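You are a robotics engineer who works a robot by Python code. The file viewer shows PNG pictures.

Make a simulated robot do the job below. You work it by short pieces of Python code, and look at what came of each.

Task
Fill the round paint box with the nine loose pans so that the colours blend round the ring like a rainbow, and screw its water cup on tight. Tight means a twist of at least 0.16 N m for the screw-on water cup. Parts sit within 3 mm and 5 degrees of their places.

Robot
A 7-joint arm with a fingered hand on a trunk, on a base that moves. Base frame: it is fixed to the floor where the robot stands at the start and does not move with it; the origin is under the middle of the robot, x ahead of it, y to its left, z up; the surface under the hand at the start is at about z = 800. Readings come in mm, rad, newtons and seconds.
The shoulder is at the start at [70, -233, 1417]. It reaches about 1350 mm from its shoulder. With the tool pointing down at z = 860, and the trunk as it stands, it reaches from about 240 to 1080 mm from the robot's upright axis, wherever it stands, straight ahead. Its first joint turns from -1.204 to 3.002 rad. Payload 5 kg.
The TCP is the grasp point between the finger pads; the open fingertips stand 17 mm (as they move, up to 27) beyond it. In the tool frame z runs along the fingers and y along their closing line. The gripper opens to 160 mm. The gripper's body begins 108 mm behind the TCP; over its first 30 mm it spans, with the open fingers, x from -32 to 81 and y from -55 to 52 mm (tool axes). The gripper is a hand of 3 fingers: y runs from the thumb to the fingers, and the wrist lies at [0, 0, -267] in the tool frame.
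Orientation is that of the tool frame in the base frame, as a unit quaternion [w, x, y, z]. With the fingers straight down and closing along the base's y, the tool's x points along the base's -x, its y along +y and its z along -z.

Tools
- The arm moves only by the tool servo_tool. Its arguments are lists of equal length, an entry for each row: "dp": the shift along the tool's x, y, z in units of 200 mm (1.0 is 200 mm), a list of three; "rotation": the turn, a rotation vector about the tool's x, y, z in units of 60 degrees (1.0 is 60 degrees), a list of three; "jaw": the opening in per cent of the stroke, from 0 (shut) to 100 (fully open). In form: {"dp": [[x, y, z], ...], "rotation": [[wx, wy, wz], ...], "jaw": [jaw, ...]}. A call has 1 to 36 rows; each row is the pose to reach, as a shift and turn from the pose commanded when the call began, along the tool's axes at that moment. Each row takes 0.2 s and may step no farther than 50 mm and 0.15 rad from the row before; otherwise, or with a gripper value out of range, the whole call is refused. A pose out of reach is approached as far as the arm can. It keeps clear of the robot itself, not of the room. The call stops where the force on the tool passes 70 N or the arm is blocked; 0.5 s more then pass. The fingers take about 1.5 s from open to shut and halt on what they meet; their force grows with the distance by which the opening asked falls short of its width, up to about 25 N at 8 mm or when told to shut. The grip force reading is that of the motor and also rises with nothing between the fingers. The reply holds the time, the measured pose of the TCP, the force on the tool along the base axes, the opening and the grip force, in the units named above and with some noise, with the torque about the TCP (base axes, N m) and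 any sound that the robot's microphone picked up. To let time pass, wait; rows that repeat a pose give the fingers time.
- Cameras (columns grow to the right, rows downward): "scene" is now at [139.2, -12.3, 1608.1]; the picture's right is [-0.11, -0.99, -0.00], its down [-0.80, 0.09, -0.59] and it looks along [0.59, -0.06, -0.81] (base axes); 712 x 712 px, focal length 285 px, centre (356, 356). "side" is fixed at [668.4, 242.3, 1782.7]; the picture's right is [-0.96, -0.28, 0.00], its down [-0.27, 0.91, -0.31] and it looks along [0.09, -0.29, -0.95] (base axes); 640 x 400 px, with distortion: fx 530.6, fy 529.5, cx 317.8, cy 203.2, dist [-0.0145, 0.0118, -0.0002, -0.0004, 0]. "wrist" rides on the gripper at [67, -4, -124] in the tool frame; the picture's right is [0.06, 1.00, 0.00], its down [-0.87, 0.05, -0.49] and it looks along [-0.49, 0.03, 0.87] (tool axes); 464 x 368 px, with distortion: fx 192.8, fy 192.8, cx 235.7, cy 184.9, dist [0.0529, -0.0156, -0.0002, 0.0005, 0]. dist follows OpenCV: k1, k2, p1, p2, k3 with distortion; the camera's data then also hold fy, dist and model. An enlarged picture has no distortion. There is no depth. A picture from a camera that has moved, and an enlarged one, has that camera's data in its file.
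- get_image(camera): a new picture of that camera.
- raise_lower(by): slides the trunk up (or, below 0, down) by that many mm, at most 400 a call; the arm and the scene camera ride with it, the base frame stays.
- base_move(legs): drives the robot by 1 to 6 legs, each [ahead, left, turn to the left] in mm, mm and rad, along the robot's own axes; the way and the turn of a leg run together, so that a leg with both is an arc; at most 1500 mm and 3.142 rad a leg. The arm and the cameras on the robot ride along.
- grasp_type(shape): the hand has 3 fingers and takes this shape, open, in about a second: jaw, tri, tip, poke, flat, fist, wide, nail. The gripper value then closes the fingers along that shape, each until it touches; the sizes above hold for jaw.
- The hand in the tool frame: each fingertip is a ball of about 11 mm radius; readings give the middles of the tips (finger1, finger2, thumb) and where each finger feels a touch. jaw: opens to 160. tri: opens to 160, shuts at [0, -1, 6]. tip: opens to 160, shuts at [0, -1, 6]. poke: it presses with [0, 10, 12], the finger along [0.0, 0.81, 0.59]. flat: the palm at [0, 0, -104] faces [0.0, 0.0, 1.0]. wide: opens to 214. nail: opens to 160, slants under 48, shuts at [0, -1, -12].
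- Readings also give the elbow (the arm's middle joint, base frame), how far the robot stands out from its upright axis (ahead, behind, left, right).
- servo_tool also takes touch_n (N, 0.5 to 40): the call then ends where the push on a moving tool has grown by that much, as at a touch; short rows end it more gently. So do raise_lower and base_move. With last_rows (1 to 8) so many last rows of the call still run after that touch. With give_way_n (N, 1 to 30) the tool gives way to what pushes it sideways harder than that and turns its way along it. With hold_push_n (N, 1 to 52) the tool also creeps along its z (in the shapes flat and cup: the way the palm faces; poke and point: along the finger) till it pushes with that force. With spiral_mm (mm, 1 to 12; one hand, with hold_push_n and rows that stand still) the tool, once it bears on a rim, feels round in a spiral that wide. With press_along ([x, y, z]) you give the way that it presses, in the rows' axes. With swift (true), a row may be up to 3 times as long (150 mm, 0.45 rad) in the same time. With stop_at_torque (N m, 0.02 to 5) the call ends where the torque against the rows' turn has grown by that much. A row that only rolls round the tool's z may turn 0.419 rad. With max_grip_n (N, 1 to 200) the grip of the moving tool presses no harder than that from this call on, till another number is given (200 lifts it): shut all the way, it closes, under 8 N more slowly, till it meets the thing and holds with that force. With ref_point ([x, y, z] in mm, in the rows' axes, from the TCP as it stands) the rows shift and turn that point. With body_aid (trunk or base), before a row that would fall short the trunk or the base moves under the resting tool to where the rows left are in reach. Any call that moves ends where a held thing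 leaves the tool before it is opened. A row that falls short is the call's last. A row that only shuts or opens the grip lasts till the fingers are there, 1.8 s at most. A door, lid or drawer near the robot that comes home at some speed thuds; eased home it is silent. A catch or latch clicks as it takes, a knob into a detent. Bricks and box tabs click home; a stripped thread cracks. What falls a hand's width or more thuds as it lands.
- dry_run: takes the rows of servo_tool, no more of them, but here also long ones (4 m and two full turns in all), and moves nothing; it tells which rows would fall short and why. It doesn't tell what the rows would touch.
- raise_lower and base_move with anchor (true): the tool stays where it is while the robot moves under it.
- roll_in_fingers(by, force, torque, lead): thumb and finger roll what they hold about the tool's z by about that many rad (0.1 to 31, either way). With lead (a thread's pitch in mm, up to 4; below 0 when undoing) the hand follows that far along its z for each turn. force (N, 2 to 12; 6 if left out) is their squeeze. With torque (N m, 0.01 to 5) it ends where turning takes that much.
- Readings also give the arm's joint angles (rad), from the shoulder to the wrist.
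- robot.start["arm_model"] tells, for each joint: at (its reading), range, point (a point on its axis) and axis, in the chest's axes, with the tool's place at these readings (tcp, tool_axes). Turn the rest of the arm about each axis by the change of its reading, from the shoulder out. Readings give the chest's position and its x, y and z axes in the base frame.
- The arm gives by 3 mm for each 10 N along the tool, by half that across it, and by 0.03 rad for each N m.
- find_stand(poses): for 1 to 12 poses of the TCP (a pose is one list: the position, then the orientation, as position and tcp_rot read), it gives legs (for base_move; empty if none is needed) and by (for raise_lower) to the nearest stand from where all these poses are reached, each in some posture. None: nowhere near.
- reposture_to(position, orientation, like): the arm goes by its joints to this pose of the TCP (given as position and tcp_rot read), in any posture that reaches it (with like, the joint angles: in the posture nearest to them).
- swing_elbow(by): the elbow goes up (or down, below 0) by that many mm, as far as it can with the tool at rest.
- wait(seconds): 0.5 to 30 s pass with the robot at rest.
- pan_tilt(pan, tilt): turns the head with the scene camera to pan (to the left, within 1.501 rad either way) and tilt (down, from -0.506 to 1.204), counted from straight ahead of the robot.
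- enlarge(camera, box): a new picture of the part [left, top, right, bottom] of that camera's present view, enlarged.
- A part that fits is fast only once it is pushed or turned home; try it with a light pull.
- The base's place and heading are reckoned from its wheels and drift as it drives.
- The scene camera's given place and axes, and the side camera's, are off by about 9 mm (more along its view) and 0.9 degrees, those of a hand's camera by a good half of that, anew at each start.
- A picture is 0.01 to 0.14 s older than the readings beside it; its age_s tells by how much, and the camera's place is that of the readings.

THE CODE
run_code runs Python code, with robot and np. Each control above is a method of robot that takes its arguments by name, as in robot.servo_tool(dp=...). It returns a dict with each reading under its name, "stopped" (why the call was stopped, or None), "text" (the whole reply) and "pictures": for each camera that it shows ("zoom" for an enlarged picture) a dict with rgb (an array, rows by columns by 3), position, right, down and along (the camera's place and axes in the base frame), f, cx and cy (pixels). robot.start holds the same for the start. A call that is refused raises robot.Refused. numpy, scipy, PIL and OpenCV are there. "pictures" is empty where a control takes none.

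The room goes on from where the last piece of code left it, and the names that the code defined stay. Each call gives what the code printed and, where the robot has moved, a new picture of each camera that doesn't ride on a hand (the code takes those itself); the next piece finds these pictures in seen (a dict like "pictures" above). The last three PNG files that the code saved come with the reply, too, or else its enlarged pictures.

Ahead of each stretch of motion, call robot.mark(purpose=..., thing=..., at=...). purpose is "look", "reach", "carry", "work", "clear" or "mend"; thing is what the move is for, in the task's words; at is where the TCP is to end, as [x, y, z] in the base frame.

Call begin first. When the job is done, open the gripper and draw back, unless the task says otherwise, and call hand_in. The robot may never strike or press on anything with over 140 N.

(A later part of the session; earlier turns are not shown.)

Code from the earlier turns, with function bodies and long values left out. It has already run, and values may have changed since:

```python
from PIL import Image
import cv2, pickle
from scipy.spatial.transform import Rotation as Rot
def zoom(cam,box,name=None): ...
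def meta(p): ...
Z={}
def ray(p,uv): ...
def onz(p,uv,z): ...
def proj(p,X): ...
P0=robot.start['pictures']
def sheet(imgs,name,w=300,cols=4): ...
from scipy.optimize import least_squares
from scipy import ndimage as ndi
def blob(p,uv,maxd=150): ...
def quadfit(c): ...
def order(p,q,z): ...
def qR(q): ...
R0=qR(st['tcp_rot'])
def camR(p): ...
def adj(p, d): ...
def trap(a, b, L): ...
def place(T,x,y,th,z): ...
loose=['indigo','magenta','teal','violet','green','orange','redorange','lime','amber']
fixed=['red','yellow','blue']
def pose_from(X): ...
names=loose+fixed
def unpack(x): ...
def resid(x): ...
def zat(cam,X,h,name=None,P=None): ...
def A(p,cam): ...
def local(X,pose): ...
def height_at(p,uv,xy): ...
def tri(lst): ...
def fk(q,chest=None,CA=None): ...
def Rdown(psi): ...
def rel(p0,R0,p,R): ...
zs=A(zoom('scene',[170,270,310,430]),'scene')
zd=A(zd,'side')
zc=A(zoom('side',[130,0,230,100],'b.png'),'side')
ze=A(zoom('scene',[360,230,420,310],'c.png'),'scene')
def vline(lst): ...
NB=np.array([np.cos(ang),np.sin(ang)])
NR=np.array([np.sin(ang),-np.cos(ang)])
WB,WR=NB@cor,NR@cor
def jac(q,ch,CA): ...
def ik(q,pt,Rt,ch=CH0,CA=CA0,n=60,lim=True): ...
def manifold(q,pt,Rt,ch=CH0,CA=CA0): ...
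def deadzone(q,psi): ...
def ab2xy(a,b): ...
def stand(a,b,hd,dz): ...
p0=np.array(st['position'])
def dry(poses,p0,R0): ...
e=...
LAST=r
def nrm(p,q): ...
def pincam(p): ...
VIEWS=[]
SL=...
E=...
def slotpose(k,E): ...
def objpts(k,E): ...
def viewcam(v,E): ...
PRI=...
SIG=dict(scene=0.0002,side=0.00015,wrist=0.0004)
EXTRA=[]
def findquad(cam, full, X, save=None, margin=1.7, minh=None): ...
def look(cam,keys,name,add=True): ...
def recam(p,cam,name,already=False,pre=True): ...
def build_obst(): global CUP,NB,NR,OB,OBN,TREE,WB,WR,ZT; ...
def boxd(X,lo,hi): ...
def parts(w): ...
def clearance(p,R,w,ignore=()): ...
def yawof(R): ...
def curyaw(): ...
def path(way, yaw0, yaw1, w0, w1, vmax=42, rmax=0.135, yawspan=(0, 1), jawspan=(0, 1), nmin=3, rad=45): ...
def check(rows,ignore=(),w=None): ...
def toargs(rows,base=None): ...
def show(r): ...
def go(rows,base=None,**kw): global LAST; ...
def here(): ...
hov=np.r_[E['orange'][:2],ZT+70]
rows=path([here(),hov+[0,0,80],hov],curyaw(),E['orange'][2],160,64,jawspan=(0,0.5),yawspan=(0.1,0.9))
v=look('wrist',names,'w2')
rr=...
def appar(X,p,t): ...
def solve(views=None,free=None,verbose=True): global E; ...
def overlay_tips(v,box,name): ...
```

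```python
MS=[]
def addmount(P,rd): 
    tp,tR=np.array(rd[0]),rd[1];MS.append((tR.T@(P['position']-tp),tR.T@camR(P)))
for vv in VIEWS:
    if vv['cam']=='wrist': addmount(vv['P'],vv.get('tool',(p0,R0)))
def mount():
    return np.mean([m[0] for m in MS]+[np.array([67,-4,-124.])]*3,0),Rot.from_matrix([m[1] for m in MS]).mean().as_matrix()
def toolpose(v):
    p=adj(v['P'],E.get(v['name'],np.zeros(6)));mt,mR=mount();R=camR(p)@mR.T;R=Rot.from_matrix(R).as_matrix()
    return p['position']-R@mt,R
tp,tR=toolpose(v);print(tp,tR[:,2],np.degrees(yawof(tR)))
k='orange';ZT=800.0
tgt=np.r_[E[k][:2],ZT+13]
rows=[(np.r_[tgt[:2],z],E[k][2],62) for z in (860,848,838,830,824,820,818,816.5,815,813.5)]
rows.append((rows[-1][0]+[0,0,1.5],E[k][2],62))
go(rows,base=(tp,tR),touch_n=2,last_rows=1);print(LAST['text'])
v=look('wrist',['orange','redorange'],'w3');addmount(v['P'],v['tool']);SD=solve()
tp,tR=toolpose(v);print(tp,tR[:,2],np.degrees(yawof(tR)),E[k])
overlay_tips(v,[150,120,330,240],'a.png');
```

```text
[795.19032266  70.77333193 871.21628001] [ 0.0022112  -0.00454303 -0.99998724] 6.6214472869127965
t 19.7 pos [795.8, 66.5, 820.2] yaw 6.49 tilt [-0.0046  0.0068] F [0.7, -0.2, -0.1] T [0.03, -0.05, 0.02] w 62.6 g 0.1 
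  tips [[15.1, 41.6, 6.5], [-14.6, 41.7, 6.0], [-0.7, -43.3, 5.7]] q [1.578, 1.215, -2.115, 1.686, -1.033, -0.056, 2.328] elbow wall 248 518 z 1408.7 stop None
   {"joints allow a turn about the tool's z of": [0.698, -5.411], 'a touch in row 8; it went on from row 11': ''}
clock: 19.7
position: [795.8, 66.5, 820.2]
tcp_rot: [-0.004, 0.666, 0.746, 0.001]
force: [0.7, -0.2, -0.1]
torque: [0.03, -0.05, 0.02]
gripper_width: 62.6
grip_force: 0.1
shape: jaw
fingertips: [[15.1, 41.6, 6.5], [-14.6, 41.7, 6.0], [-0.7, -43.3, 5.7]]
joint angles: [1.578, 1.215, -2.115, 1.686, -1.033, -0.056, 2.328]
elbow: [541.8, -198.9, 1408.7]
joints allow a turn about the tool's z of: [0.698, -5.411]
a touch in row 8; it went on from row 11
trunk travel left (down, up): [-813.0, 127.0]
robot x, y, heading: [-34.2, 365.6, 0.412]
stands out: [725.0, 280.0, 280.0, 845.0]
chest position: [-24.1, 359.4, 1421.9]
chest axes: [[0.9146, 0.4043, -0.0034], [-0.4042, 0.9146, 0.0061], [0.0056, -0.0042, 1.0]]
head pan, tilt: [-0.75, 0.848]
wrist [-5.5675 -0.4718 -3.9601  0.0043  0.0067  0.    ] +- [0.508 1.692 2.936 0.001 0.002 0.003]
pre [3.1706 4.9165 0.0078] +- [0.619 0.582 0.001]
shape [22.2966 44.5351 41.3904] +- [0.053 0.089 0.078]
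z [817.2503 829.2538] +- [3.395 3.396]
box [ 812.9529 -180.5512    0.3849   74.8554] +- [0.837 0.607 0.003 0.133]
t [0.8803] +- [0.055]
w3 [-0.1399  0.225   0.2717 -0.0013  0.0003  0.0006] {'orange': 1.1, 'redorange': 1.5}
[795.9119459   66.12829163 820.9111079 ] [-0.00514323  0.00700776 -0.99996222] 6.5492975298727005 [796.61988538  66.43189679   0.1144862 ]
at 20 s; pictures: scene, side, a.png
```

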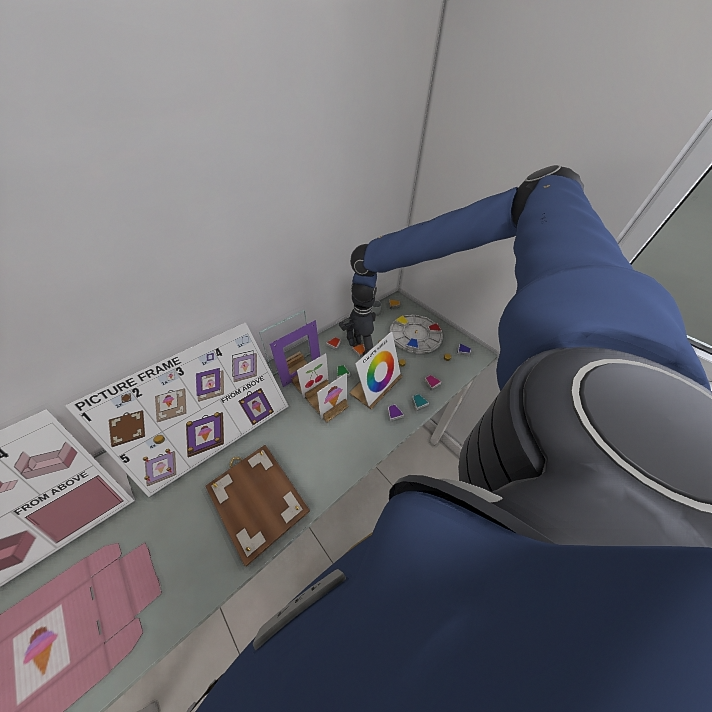

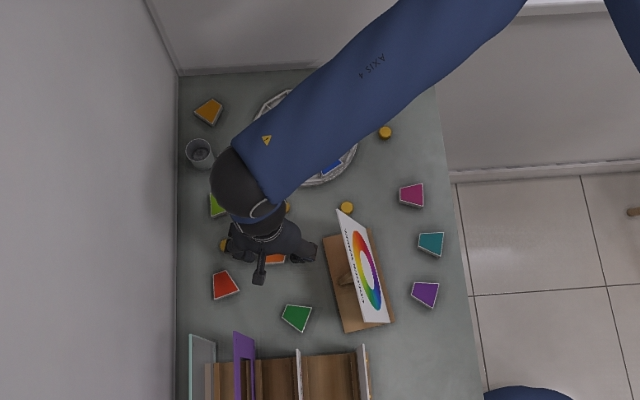

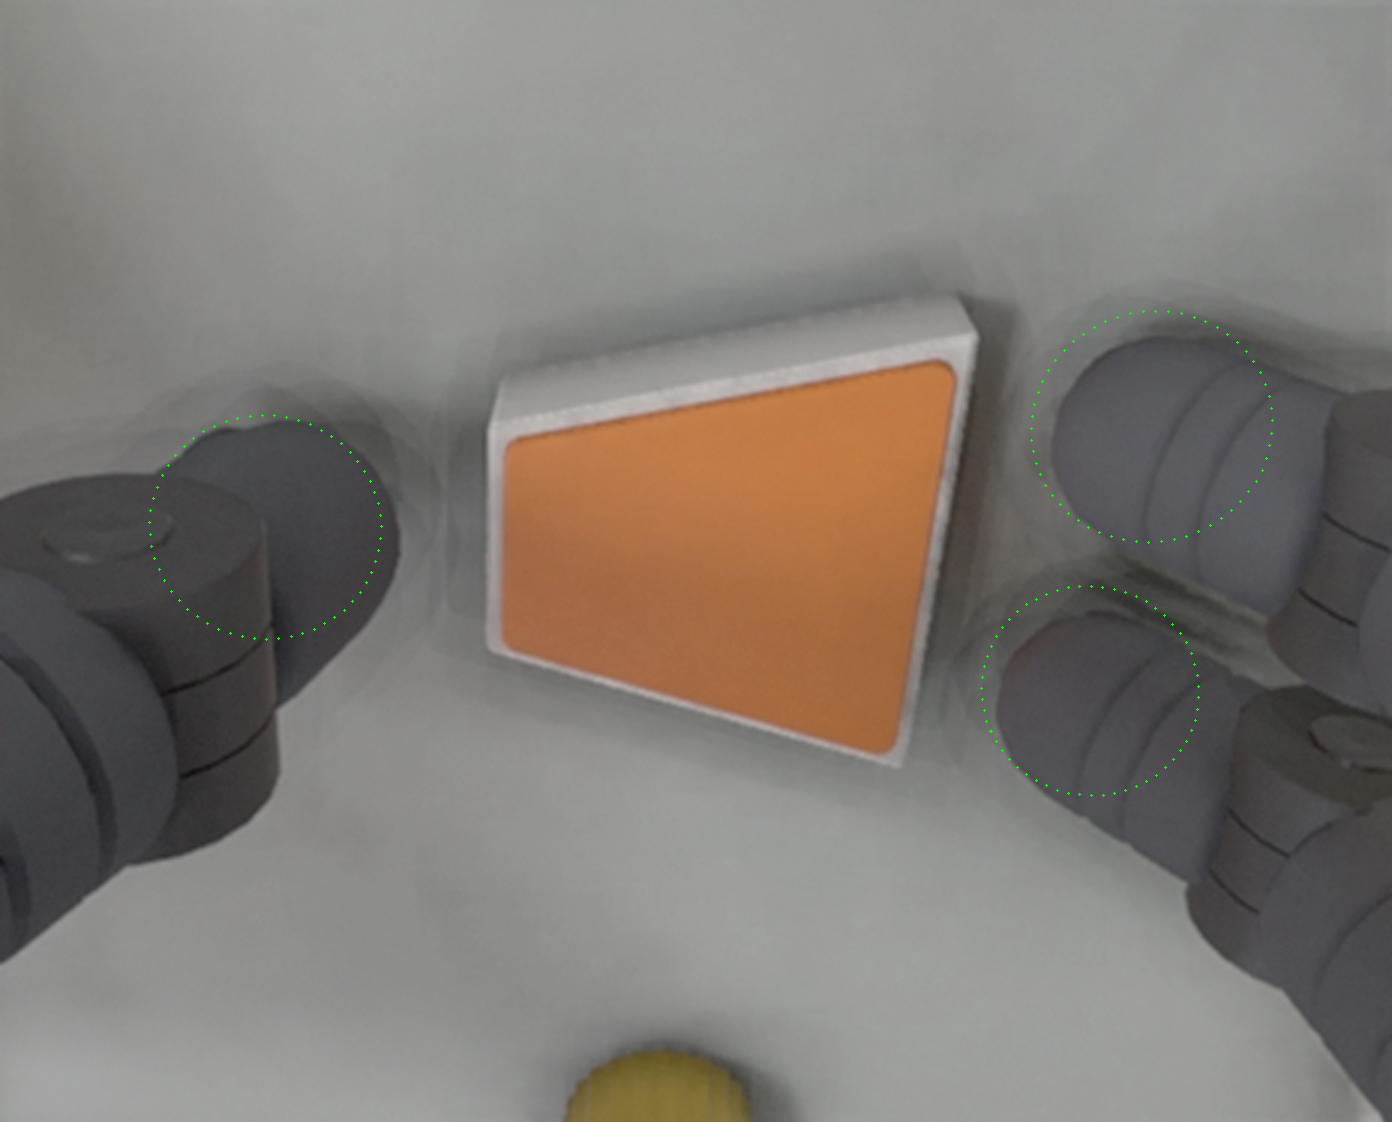

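```python
robot.mark(purpose='reach',thing='orange pan',at=[796.6,66.4,819.6])
tg=np.array([796.6,66.4,819.6])
go([(tg,tR,56),(tg,tR,0)],base=(tp,tR),max_grip_n=12);print(LAST['text'])
v=look('wrist',['orange','redorange'],'w4',add=False);addmount(v['P'],v['tool'])
def fitpan(v,k,X0=None):
    # free 6-dof pose of a pan's paint face in view v (world frame of that view)
    p=viewcam(v,E);T3=np.c_[trap(*E['shape']),np.zeros(4)];q=v['obs'][k]
    def pts(x): return T3@(Rot.from_rotvec([x[4],x[5],0])*Rot.from_euler('z',x[3])).as_matrix().T+x[:3]
    def f(x):
        X=pts(x);Xa=appar(X,p,E['t'][0])
        return np.r_[((proj(p,Xa)-q)/0.0004).ravel(),x[4:]/0.03]
    x0=X0 if X0 is not None else np.r_[E[k][:2],E['z'][0],E[k][2],0,0]
    S=least_squares(f,x0);return S.x,np.sqrt(np.mean(S.fun**2))
x,e=fitpan(v,'orange');print(x.round(3),np.degrees(x[3:]).round(2),e,toolpose(v)[0])
x,e=fitpan(VIEWS[-1],'orange');print(x.round(3),np.degrees(x[3:]).round(2),e)
overlay_tips(v,[150,120,330,240],'a.png');
zoom('scene',[335,315,395,375],'b.png');
```

```text
t 21.2 pos [797.3, 68.1, 817.8] yaw 6.49 tilt [-0.0046  0.0068] F [-0.8, -0.5, 0.2] T [-0.04, 0.02, -0.02] w 41.5 g 11.1 
  tips [[15.1, 32.2, 5.8], [-15.3, 32.3, 6.3], [0.1, -30.7, 4.5]] q [1.576, 1.211, -2.114, 1.684, -1.031, -0.054, 2.327] elbow wall 247 519 z 1401.0 stop None
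   {'touch': [[15.0, 22.6, 6.7], [-14.6, 23.4, 6.3], [0.1, -21.6, 5.1]], "joints allow a turn about the tool's z of": [0.698, -5.411]}
clock: 21.2
position: [797.3, 68.1, 817.8]
tcp_rot: [-0.004, 0.666, 0.746, 0.001]
force: [-0.8, -0.5, 0.2]
torque: [-0.04, 0.02, -0.02]
gripper_width: 41.5
grip_force: 11.1
shape: jaw
fingertips: [[15.1, 32.2, 5.8], [-15.3, 32.3, 6.3], [0.1, -30.7, 4.5]]
touch: [[15.0, 22.6, 6.7], [-14.6, 23.4, 6.3], [0.1, -21.6, 5.1]]
joint angles: [1.576, 1.211, -2.114, 1.684, -1.031, -0.054, 2.327]
elbow: [541.8, -199.9, 1401.0]
joints allow a turn about the tool's z of: [0.698, -5.411]
trunk travel left (down, up): [-813.0, 127.0]
robot x, y, heading: [-34.2, 365.6, 0.412]
stands out: [721.0, 280.0, 280.0, 845.0]
chest position: [-24.2, 359.4, 1421.9]
chest axes: [[0.9146, 0.4043, -0.0034], [-0.4042, 0.9146, 0.0061], [0.0056, -0.0042, 1.0]]
head pan, tilt: [-0.75, 0.848]
  rejected orange 1.96 0.012
Traceback (most recent call last):
  File "code22", line 14, in <module>
    x,e=fitpan(v,'orange');print(x.round(3),np.degrees(x[3:]).round(2),e,toolpose(v)[0])
        ~~~~~~^^^^^^^^^^^^
  File "code22", line 7, in fitpan
    p=viewcam(v,E);T3=np.c_[trap(*E['shape']),np.zeros(4)];q=v['obs'][k]
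                                                             ~~~~~~~~^^^
KeyError: 'orange'
at 21 s; pictures: scene, side, 113_zoom.png, 114_zoom.png
```

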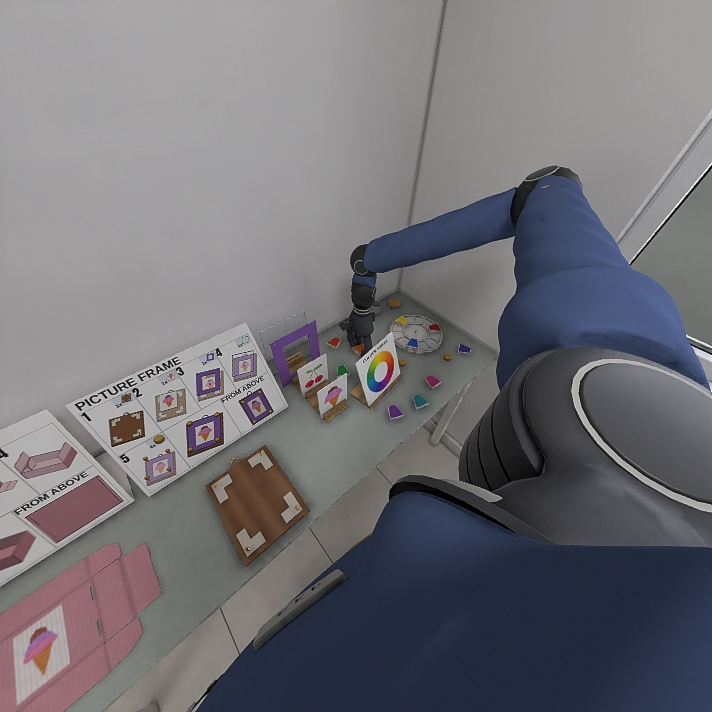

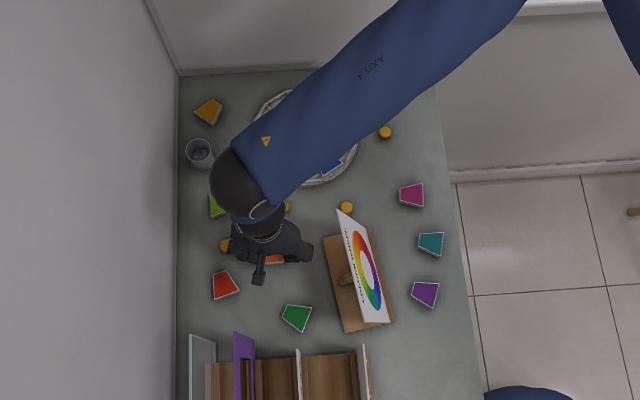

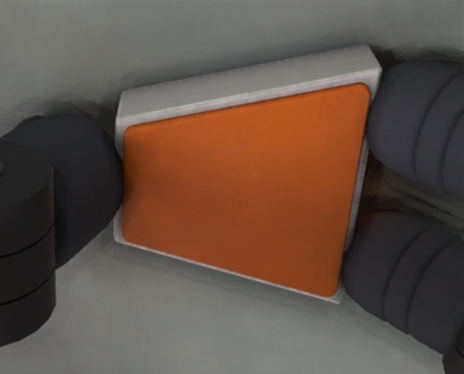

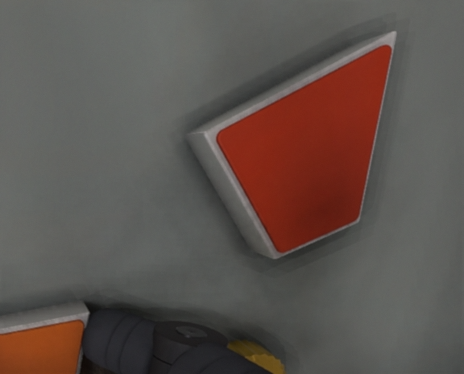

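```python
def edgepts(p,pred,R=14,n=40):
    im=cv2.GaussianBlur(p['rgb'].astype(np.float32),(0,0),0.8)
    cen=pred.mean(0);cc=im[int(cen[1])-4:int(cen[1])+5,int(cen[0])-4:int(cen[0])+5].reshape(-1,3).mean(0)
    lo,hi=int(cc.argmin()),int(cc.argmax());out=[]
    ss=np.arange(-R,R+0.01,0.25)
    for i in range(4):
        a,b=pred[i],pred[(i+1)%4];t=(b-a)/np.linalg.norm(b-a);nn=np.array([t[1],-t[0]])
        if nn@(a-cen)<0: nn=-nn
        pts=[]
        for u in np.linspace(0.1,0.9,n):
            c=a+(b-a)*u;xy=c+ss[:,None]*nn-0.5
            if xy.min()<1 or xy[:,0].max()>im.shape[1]-2 or xy[:,1].max()>im.shape[0]-2: continue
            pl=ndi.map_coordinates(im[...,lo],[xy[:,1],xy[:,0]],order=1);ph=ndi.map_coordinates(im[...,hi],[xy[:,1],xy[:,0]],order=1)
            sat=(ph-pl)/(ph+3);s0=(cc[hi]-cc[lo])/(cc[hi]+3)
            if sat[:4].mean()<0.7*s0: continue
            j=np.argmax(sat<0.5*s0)
            if j<8 or j>len(ss)-10: continue
            w=slice(max(j-10,0),j+10);g=np.gradient(pl)[w];m=g.argmax()
            rise=pl[j:j+14].max()-pl[max(j-16,0):j].min()
            if rise<28: continue
            gg=np.clip(g-0.5*g[m],0,None);pts.append(c+nn*(gg@ss[w]/gg.sum()))
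        out.append(np.array(pts).reshape(-1,2))
    return out
def panpts(x):
    T3=np.c_[trap(*E['shape']),np.zeros(4)]
    return T3@(Rot.from_rotvec([x[4],x[5],0])*Rot.from_euler('z',x[3])).as_matrix().T+x[:3]
def zoomon(v,X,margin=1.45):
    a=viewcam(v,E);full=dict(v['full']);full.update({k:a[k] for k in ('position','right','down','along')})
    u=proj(full,X);H,W=full['rgb'].shape[:2];c=(u.max(0)+u.min(0))/2;ext=(u.max(0)-u.min(0))/2
    h=min(max(ext[1]*margin,ext[0]*margin*H/W,H/14),H/2);hw=h*W/H
    l=np.clip(c[0]-hw,0,W-2*hw);t=np.clip(c[1]-h,0,H-2*h)
    p=dict(zoom(v['cam'],[l,t,l+2*hw,t+2*h]));p.update({k:a[k] for k in ('position','right','down','along')});return p
def lineres(pred,pts):
    r=[]
    for i in range(4):
        a,b=pred[i],pred[(i+1)%4];t=(b-a)/np.linalg.norm(b-a);r.append((pts[i]-a)@np.array([t[1],-t[0]]))
    return np.concatenate(r)
def fitheld(v,x0,save=None,tilt=0.02,zsig=None):
    x=np.array(x0,float);p=zoomon(v,panpts(x))
    for R in (30,10,7):
        pts=edgepts(p,proj(p,appar(panpts(x),p,E['t'][0])),R)
        f=lambda x:np.r_[lineres(proj(p,appar(panpts(x),p,E['t'][0])),pts)/0.5,(x[4:]-x0[4:])/tilt,(x[2]-x0[2])/(zsig or 5)]
        S=least_squares(f,x,loss='soft_l1');x=S.x
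    sd=np.sqrt(np.diag(np.linalg.pinv(S.jac.T@S.jac)))
    if save:
        im=cv2.resize(p['rgb'],None,fx=2,fy=2,interpolation=cv2.INTER_CUBIC)
        for q in np.vstack(pts): cv2.circle(im,(int(q[0]*2),int(q[1]*2)),1,(0,255,255),-1)
        Image.fromarray(im).save(save)
    print('  panfit',x[:3].round(2),np.degrees(x[3:]).round(2),'n',[len(a) for a in pts],'rms px',round(0.5*np.sqrt(np.mean(S.fun**2)),2),'sd',sd[:3].round(2),np.degrees(sd[3:]).round(2))
    return x
x=fitheld(v,np.r_[E['orange'][:2],E['z'][0],E['orange'][2],0,0],'a.png')
x2=fitheld(v,np.r_[E['redorange'][:2],E['z'][0],E['redorange'][2],0,0]);print(E['redorange'],E['z'])
tp,tR=toolpose(v);print(tp,tR[:,2],np.degrees(yawof(tR)),'pan in tool',tR.T@(x[:3]-tp))
zoom('scene',[335,315,395,375],'b.png');
```

```text
panfit [798.91  67.25 819.02] [ 6.34 -0.13  1.07] n [13, 40, 26, 40] rms px 0.31 sd [0.02 0.05 0.09] [0.11 0.11 0.25]
  panfit [866.82 145.85 818.63] [127.26   0.15   0.08] n [40, 40, 40, 40] rms px 0.07 sd [0.08 0.02 0.14] [0.07 0.09 0.2 ]
[866.77303766 145.79498764   2.22137884] [817.25029991 829.25375483]
[797.25277072  67.05941996 819.919656  ] [-0.00510122  0.00855971 -0.99995035] 6.585441713238516 pan in tool [-0.01106521  1.67506908  0.89599906]
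at 21 s; pictures: a.png, b.png
```

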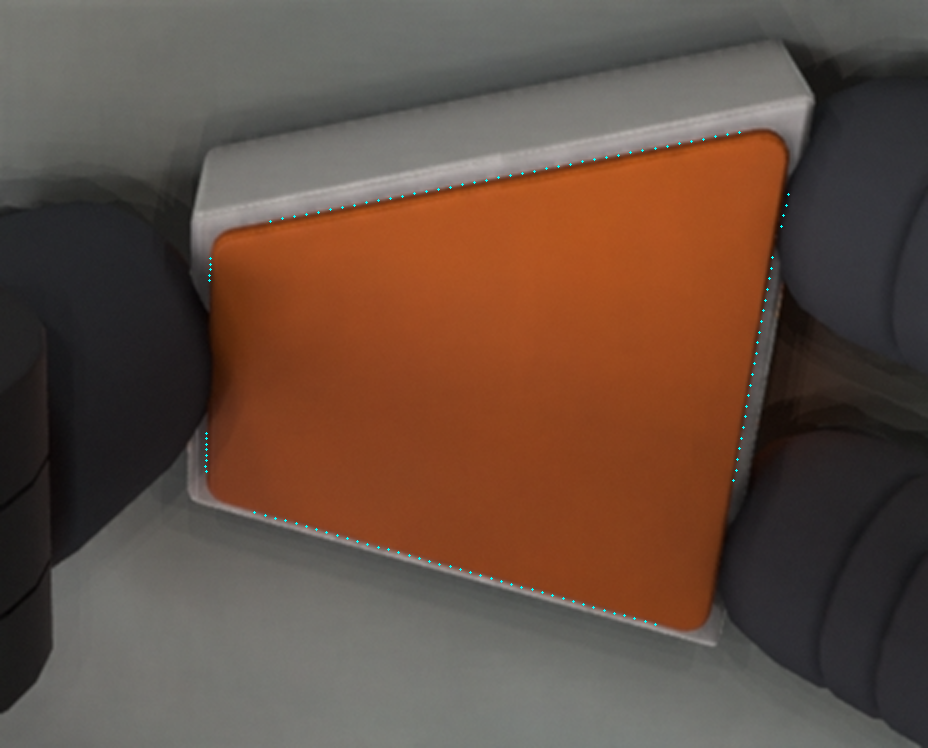

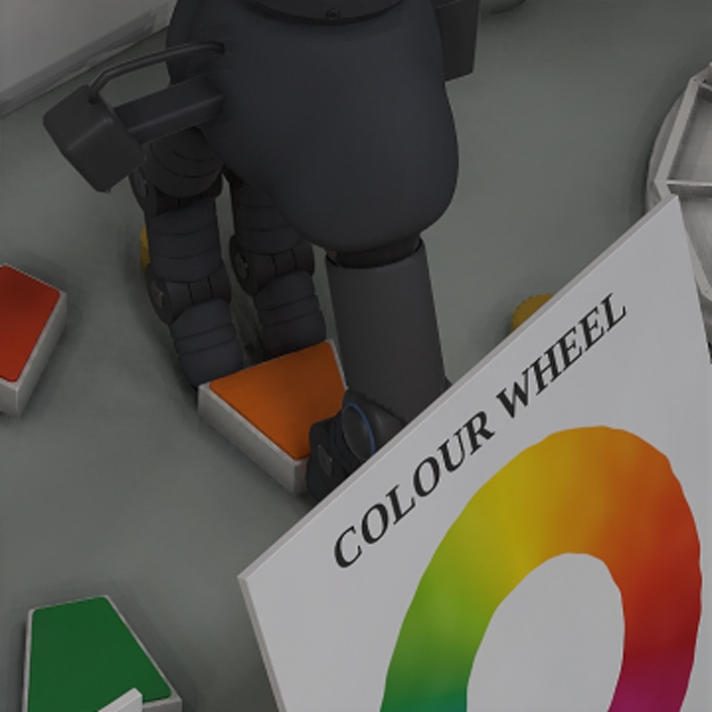

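```python
def pan_in_tool(v,x):
    tp,tR=toolpose(v);Rp=(Rot.from_rotvec([x[4],x[5],0])*Rot.from_euler('z',x[3])).as_matrix()
    return tR.T@(x[:3]-tp),tR.T@Rp
def pan_world(tp,tR,H):
    Rp=tR@H[1];yaw=np.arctan2(Rp[1,0],Rp[0,0]);rv=Rot.from_matrix(Rp@Rot.from_euler('z',-yaw).as_matrix()).as_rotvec()
    return np.r_[tp+tR@H[0],yaw,rv[:2]]
HELD=pan_in_tool(v,x)
SLYAW={k:np.radians(22.05+30*i-(360 if i>=9 else 0)) for k,i in SL.items()}
k='orange';sp=slotpose(k,E);yw=SLYAW[k]
hov=np.r_[sp[:2],846]-Rdown(yw)@np.r_[HELD[0][:2],0]
robot.mark(purpose='carry',thing='orange pan',at=[float(hov[0]),float(hov[1]),832.0])
h=here();rows=path([h,np.r_[h[:2],880],np.r_[hov[:2],880],hov],curyaw(),yw,0,0,yawspan=(0.12,0.88));check(rows[2:])
go(rows);print(hov)
v=look('wrist',fixed+['lime','amber','indigo'],'w5');addmount(v['P'],v['tool'])
print(v['obs'].keys())
Image.fromarray(v['full']['rgb']).resize((1392,1104),Image.BICUBIC).save('a.png')
zoom('wrist',[155,110,315,250],'b.png');
```

```text
rows 9 min clearance 36.8 tips-knob row 1 [817. -11. 880.]
t 24.0 pos [872.0, -228.1, 846.8] yaw -38.05 tilt [-0.0027 -0.0035] F [0.2, -0.8, -0.5] T [0.0, 0.0, 0.01] w 40.2 g 11.9 
  tips [[15.1, 31.5, 5.5], [-15.7, 30.9, 5.9], [0.1, -30.7, 4.5]] q [1.564, 1.36, -2.079, 1.215, -1.08, 0.161, 2.546] elbow wall 217 593 z 1404.0 stop None
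   {'touch': [[14.5, 22.7, 6.4], [-14.3, 23.8, 5.8], [0.2, -21.7, 5.5]], "joints allow a turn about the tool's z of": [0.524, -5.585]}
[ 870.67002546 -225.54110112  846.        ]
  rejected red 2.5 0.079
  rejected indigo 0.42 0.537
dict_keys(['yellow', 'blue'])
at 24 s; pictures: scene, side, a.png, b.png
```

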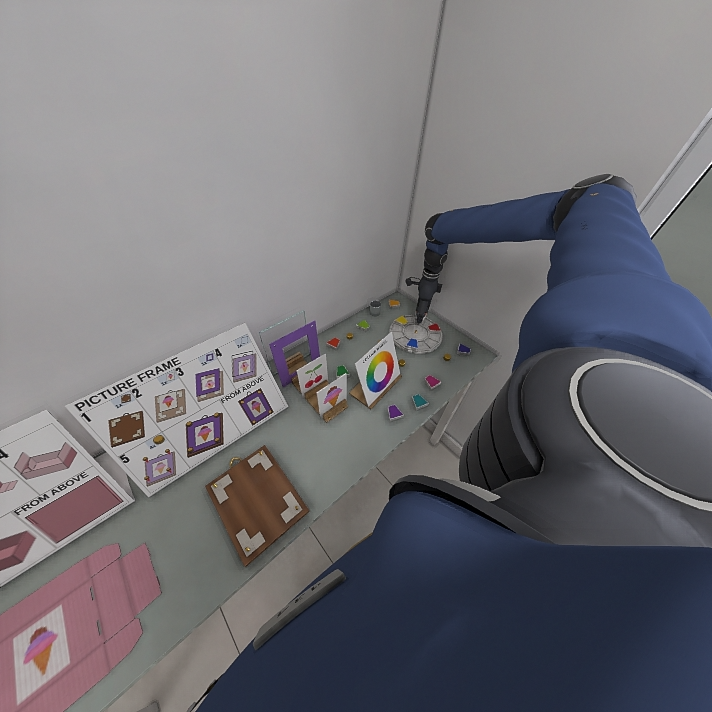

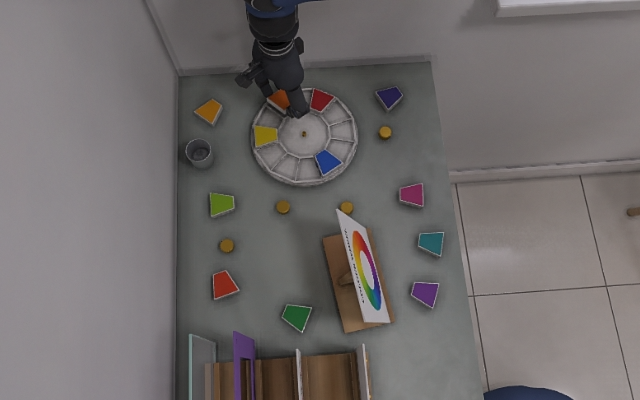

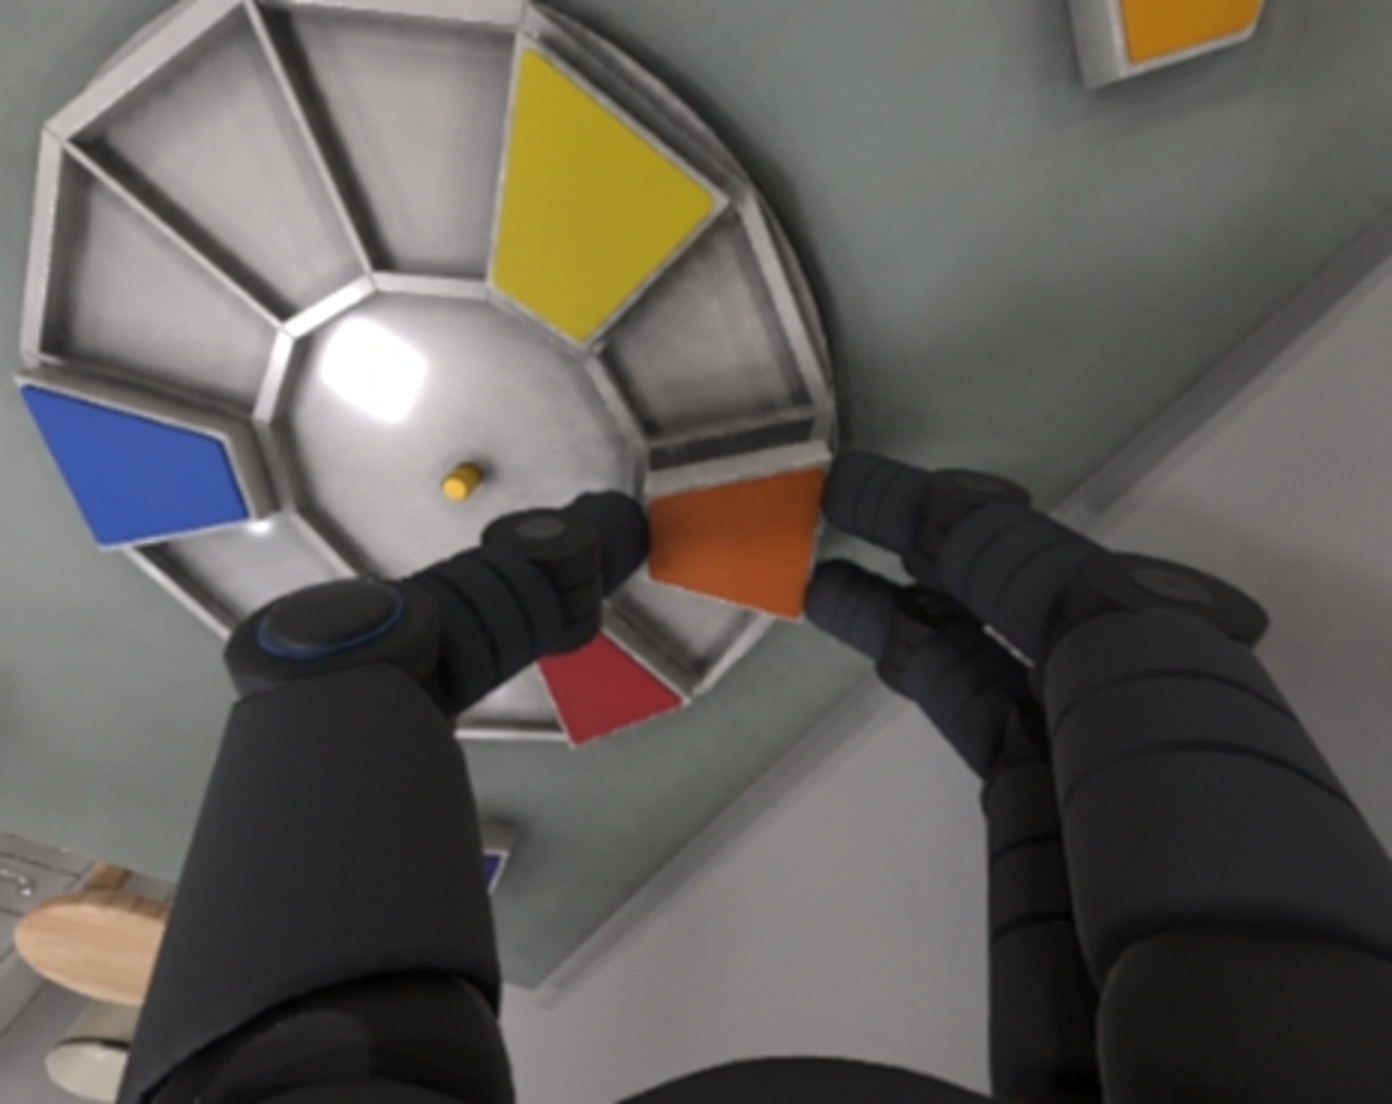

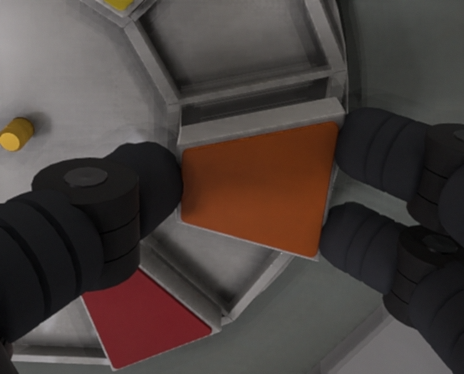

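```python
class PriD(dict):
    def __setitem__(s,k,val):
        if len(val)==6 and k not in ('scene','side','wrist'): val=np.array([.6,.6,.6,.0015,.0015,.0015])*(1 if k.startswith('w') else 1.5)
        dict.__setitem__(s,k,val)
PRI=PriD(PRI)
vs=look('side',[n for n in names if n!='orange'],'d1')
SD=solve(verbose=2)
tp,tR=toolpose(v);x=fitheld(v,pan_world(tp,tR,HELD));H2=pan_in_tool(v,x);print(HELD[0],H2[0]);print('slot',slotpose('orange',E),local(x[:2],slotpose('orange',E)))
def rectify(p,pose,z,xr,yr,s=14):
    xs=np.arange(xr[0],xr[1],1/s);ys=np.arange(yr[1],yr[0],-1/s);X,Y=np.meshgrid(xs,ys)
    Pw=place(np.c_[X.ravel(),Y.ravel()],*pose,z);u=proj(p,Pw).reshape(*X.shape,2)-0.5
    im=cv2.remap(p['rgb'],u[...,0].astype(np.float32),u[...,1].astype(np.float32),cv2.INTER_CUBIC)
    return im
def grid(im,xr,yr,s=14,step=5):
    im=im.copy()
    for g in np.arange(np.ceil(xr[0]/step)*step,xr[1],step):
        u=int((g-xr[0])*s);cv2.line(im,(u,0),(u,12),(0,255,0));cv2.putText(im,str(int(g)),(u-8,26),0,0.4,(0,255,0))
    for g in np.arange(np.ceil(yr[0]/step)*step,yr[1],step):
        u=int((yr[1]-g)*s);cv2.line(im,(0,u),(12,u),(0,255,0));cv2.putText(im,str(int(g)),(14,u+4),0,0.4,(0,255,0))
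    return im
for nm,kk,dz in (('a.png','green',8.8),('b.png','amber',8.8)):
    sp=slotpose(kk,E);X=place(trap(34,60,56),*sp,E['z'][1]-dz);p=zoomon(v,X,1.1)
    Image.fromarray(grid(rectify(p,sp,E['z'][1]-dz,(-33,33),(-33,33)),(-33,33),(-33,33))).save(nm)
sp=slotpose('yellow',E);p=zoomon(v,place(trap(34,60,56),*sp,E['z'][1]),1.1)
Image.fromarray(grid(rectify(p,sp,E['z'][1]-0.88,(-33,33),(-33,33)),(-33,33),(-33,33))).save('c.png')
```

```text
wrist [-5.4414 -0.3479 -3.6335  0.0041  0.0074 -0.0018] +- [0.526 1.705 2.978 0.001 0.001 0.002]
pre [3.3571 4.8232 0.0079] +- [0.829 0.84  0.001]
shape [22.3098 44.5469 41.4044] +- [0.051 0.09  0.081]
z [817.0268 829.0492] +- [3.441 3.439]
box [ 813.8428 -180.4959    0.3871   74.8659] +- [0.569 0.547 0.002 0.139]
t [0.8176] +- [0.049]
w5 [-0.0273  0.2575  0.1359 -0.0002 -0.0008  0.0003] {'yellow': 0.7, 'blue': 1.1}
d1 [0. 0. 0. 0. 0. 0.] {'indigo': 0.2, 'magenta': 0.4, 'teal': 0.4, 'violet': 0.3, 'green': 0.4, 'redorange': 0.5, 'lime': 0.2, 'amber': 0.3, 'red': 0.3, 'yellow': 0.4, 'blue': 0.3}
  panfit [ 872.4  -227.86  845.48] [-37.86  -0.49   1.  ] n [10, 40, 20, 40] rms px 0.14 sd [0.04 0.05 0.1 ] [0.12 0.19 0.24]
[-0.01106521  1.67506908  0.89599906] [-0.16867296  1.73948828  1.43898584]
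slot [ 872.98074011 -226.40453767    5.6230649 ] [ 0.42904155 -1.50662507]
at 24 s; pictures: a.png, b.png, c.png
```

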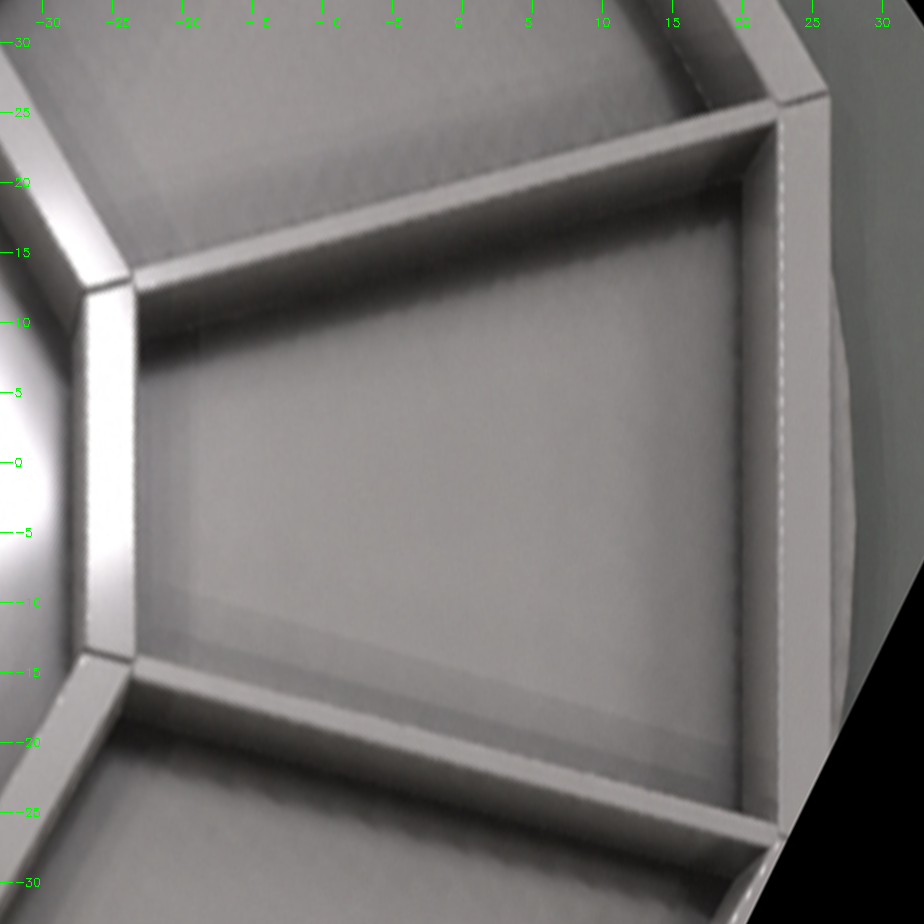

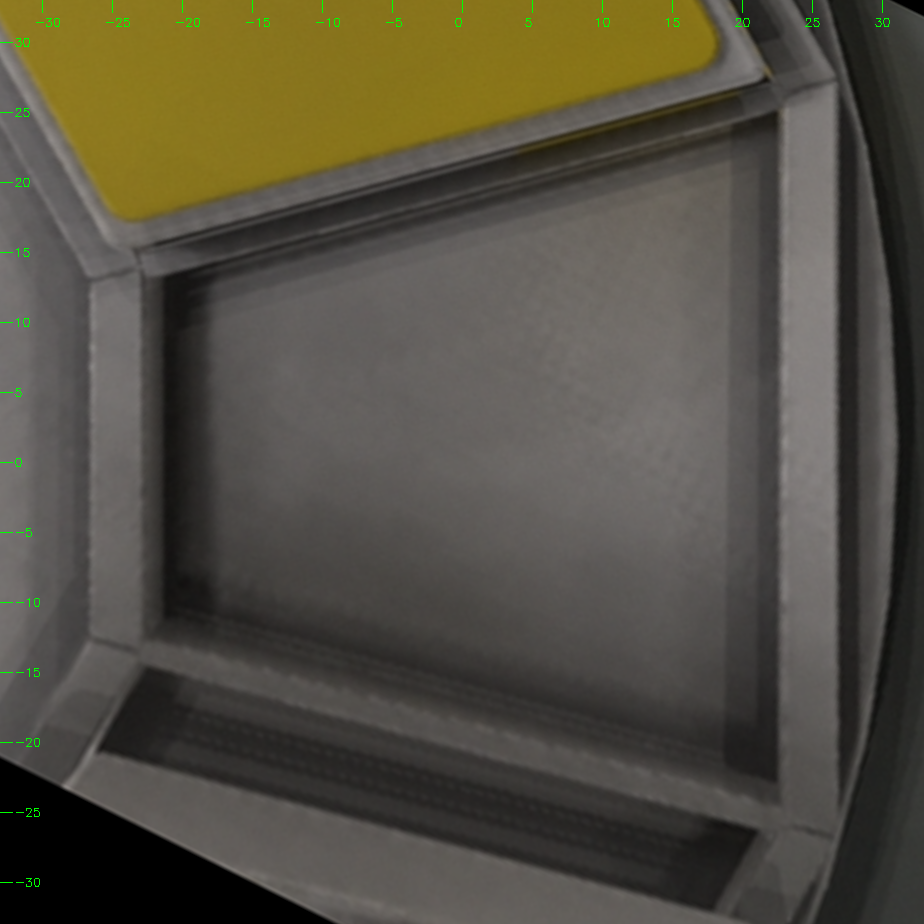

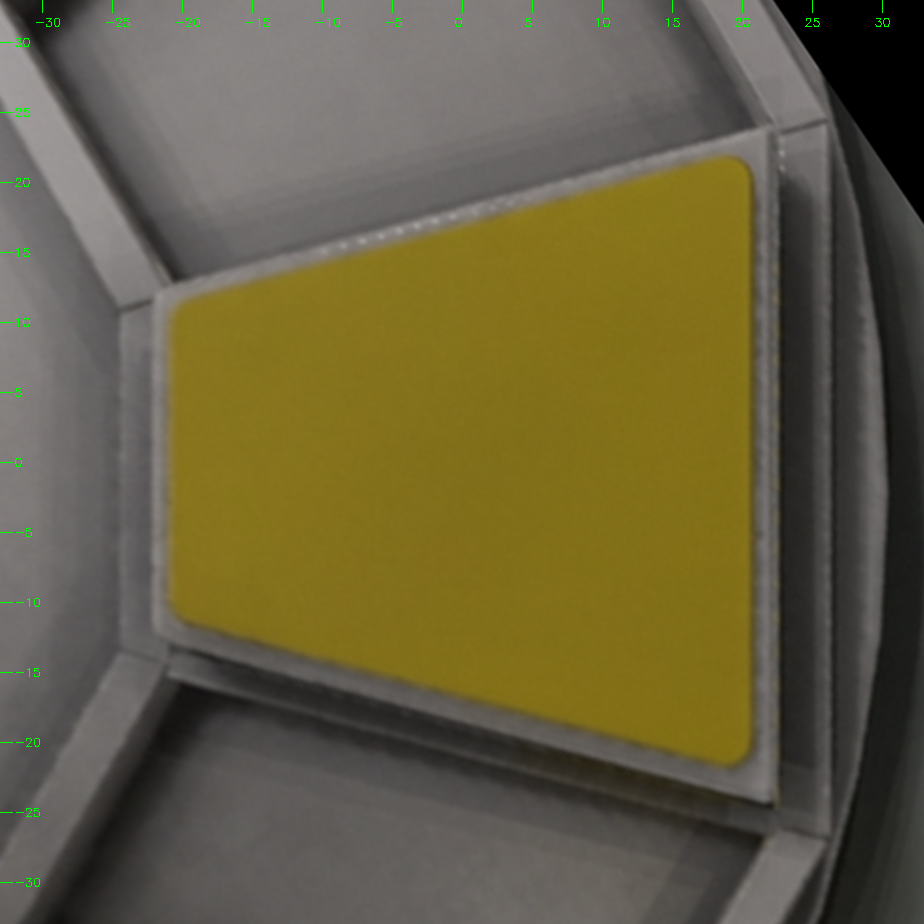

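```python
def level_target(tp,tR,x,sp,ztop,gain_tilt=0.5,dout=0.15):
    # tool pose that brings the held pan (world pose x) to slot pose sp with paint top at ztop
    dy=(sp[2]-x[3]+np.pi)%(2*np.pi)-np.pi
    dR=(Rot.from_euler('z',dy)*Rot.from_rotvec([-gain_tilt*x[4],-gain_tilt*x[5],0])).as_matrix()
    # align the pan's lower part (12 mm under the paint top)
    n=Rot.from_rotvec([x[4],x[5],0]).as_matrix()[:,2];low=x[:3]-12*n
    goal=np.r_[sp[:2]+dout*np.array([np.cos(sp[2]),np.sin(sp[2])]),ztop-12]
    return goal+dR@(tp-low),dR@tR
def measure(k,name,keys,save=None):
    global HELD
    v=look('wrist',keys,name);addmount(v['P'],v['tool'])
    solve(views=[v],free=[name],verbose=False)
    a=viewcam(v,E);rr={kk:round(float(np.sqrt(np.mean(((proj(a,appar(objpts(kk,E),a,E['t'][0]))-q)/0.0004)**2))),1) for kk,q in v['obs'].items()}
    tp,tR=toolpose(v);x=fitheld(v,pan_world(tp,tR,HELD),save);HELD=pan_in_tool(v,x);sp=slotpose(k,E)
    n=Rot.from_rotvec([x[4],x[5],0]).as_matrix()[:,2]
    print('  view',E[name].round(4),rr,'tcp',tp.round(2),'held',HELD[0].round(2))
    print('  offset in slot (out,side): top',local(x[:2],sp).round(2),'bottom',local((x[:3]-16*n)[:2],sp).round(2),'yaw',round(np.degrees((x[3]-sp[2]+np.pi)%(2*np.pi)-np.pi),2),'above seat',round(x[2]-E['z'][1],2))
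    return v,tp,tR,x
HELD=H2;k='orange';sp=slotpose(k,E);Z1=E['z'][1]
pt,Rt=level_target(tp,tR,x,sp,Z1+8.8);print(pt-tp)
go([(tp+(pt-tp)*[0.7,0.7,0.5],Rt,0),(tp+(pt-tp)*[1,1,0.85],Rt,0),(pt,Rt,0)],base=(tp,tR))
v,tp,tR,x=measure(k,'w6',['yellow','blue'],'a.png')
```

```text
[ 0.79442494  1.40582898 -7.63985424]
t 24.8 pos [872.4, -226.4, 840.5] yaw -37.79 tilt [0.0108 0.0053] F [0.0, -1.2, 0.6] T [-0.01, 0.04, 0.02] w 40.2 g 13.1 
  tips [[15.1, 31.5, 5.5], [-15.7, 30.9, 5.9], [0.1, -30.7, 4.5]] q [1.55, 1.363, -2.075, 1.22, -1.058, 0.161, 2.552] elbow wall 218 594 z 1400.7 stop None
   {'touch': [[15.6, 22.4, 5.8], [-14.3, 23.0, 5.5], [0.4, -22.8, 5.1]], "joints allow a turn about the tool's z of": [0.524, -5.585]}
  panfit [ 872.93 -225.72  838.76] [-37.79  -0.15   0.45] n [11, 40, 19, 40] rms px 0.16 sd [0.04 0.05 0.1 ] [0.13 0.19 0.24]
  view [-1.2151 -1.2854 -0.5072  0.0003 -0.0006 -0.0006] {'yellow': 0.7} tcp [ 871.72 -224.5   840.21] held [-0.23  1.69  1.46]
  offset in slot (out,side): top [-0.46  0.51] bottom [-0.54  0.4 ] yaw 0.04 above seat 9.71
at 25 s; pictures: scene, side, a.png
```

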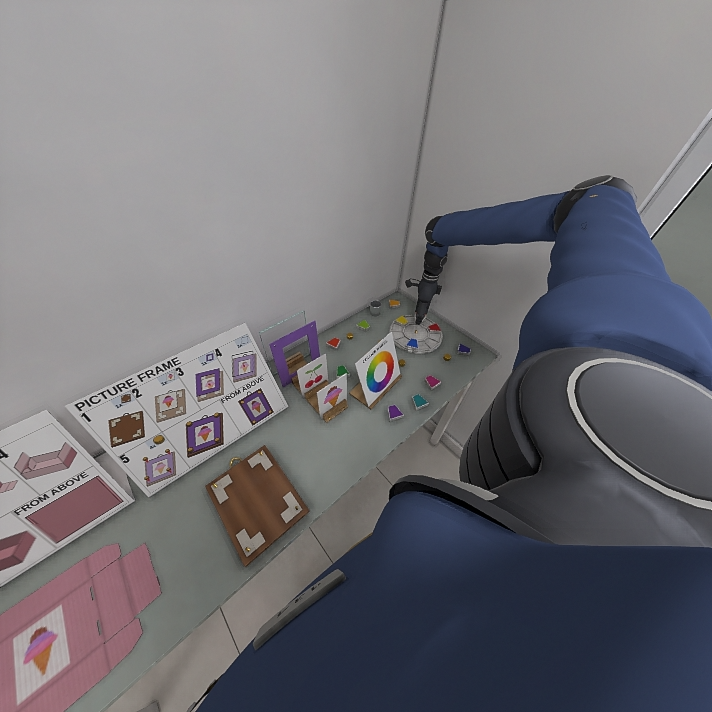

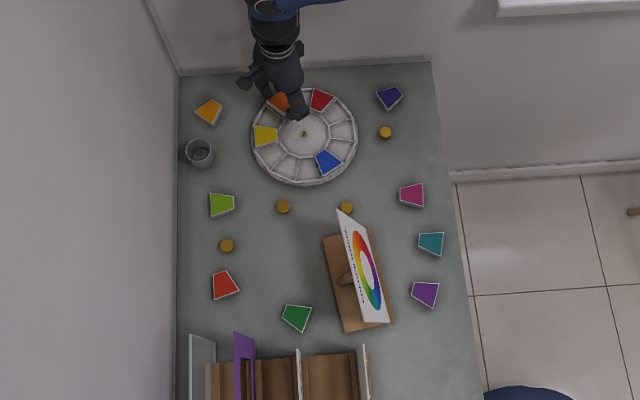

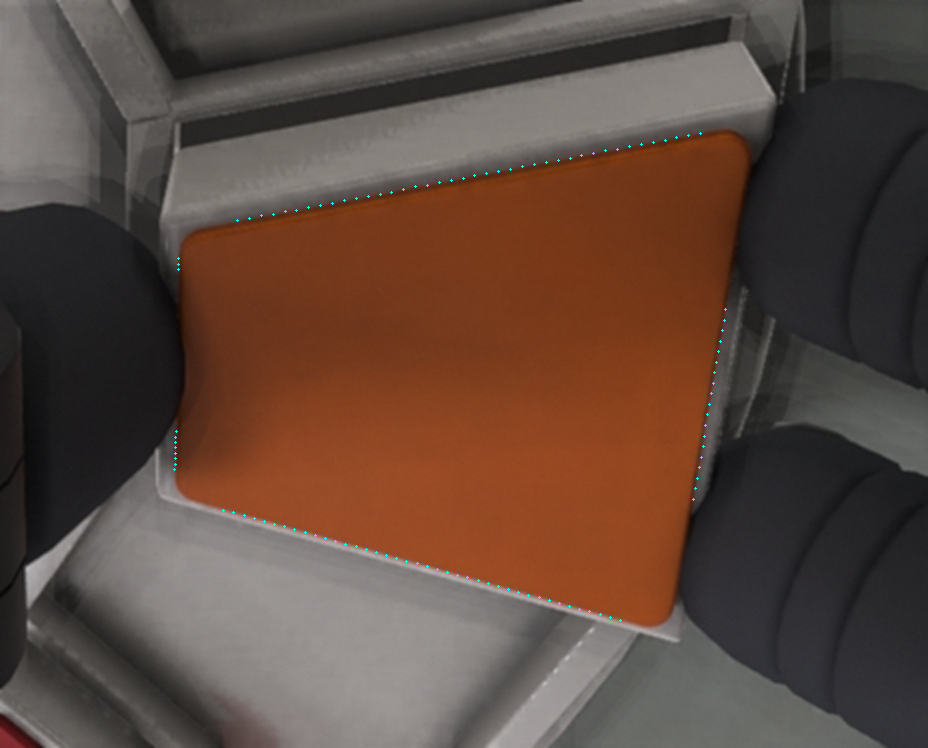

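```python
pt,Rt=level_target(tp,tR,x,sp,Z1+2.0,gain_tilt=0);d=pt-tp;print(d)
rows=[(tp+d*[1,1,f],Rt,0) for f in (0.2,0.42,0.64,0.84,1.0)]
go(rows,base=(tp,tR),touch_n=2.5)
v,tp,tR,x=measure(k,'w7',['yellow','blue'],'a.png')
```

```text
[ 0.26577201 -0.74619424 -7.70625053]
t 26.5 pos [872.9, -227.6, 832.8] yaw -37.9 tilt [0.0099 0.0026] F [-0.4, 0.4, -1.4] T [0.05, -0.05, -0.01] w 40.1 g 12.5 
  tips [[15.1, 31.5, 5.5], [-15.7, 30.9, 5.9], [0.1, -30.7, 4.5]] q [1.534, 1.356, -2.073, 1.211, -1.044, 0.168, 2.552] elbow wall 219 593 z 1399.3 stop stopped in row 5: the force on the tool changed by as much as was asked; the commanded pose now lies on the row's line, as far along as the tool got
   {'touch': [[14.6, 22.6, 5.7], [-15.2, 23.1, 5.2], [0.8, -22.1, 4.6]], "joints allow a turn about the tool's z of": [0.524, -5.585], 'stopped in row 5': "the force on the tool changed by as much as was asked; the commanded pose now lies on the row's line, as far along as the tool got"}
  panfit [ 873.17 -226.81  831.7 ] [-37.93   0.34   0.19] n [7, 40, 19, 40] rms px 0.15 sd [0.04 0.06 0.12] [0.14 0.2  0.26]
  view [-0.0473 -0.5946 -0.0478 -0.0004 -0.0004  0.0005] {'yellow': 0.7} tcp [ 872.13 -225.86  833.19] held [-0.12  1.39  1.5 ]
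  offset in slot (out,side): top [ 0.4 -0.2] bottom [ 0.3  -0.16] yaw -0.11 above seat 2.65
at 27 s; pictures: scene, side, a.png
```

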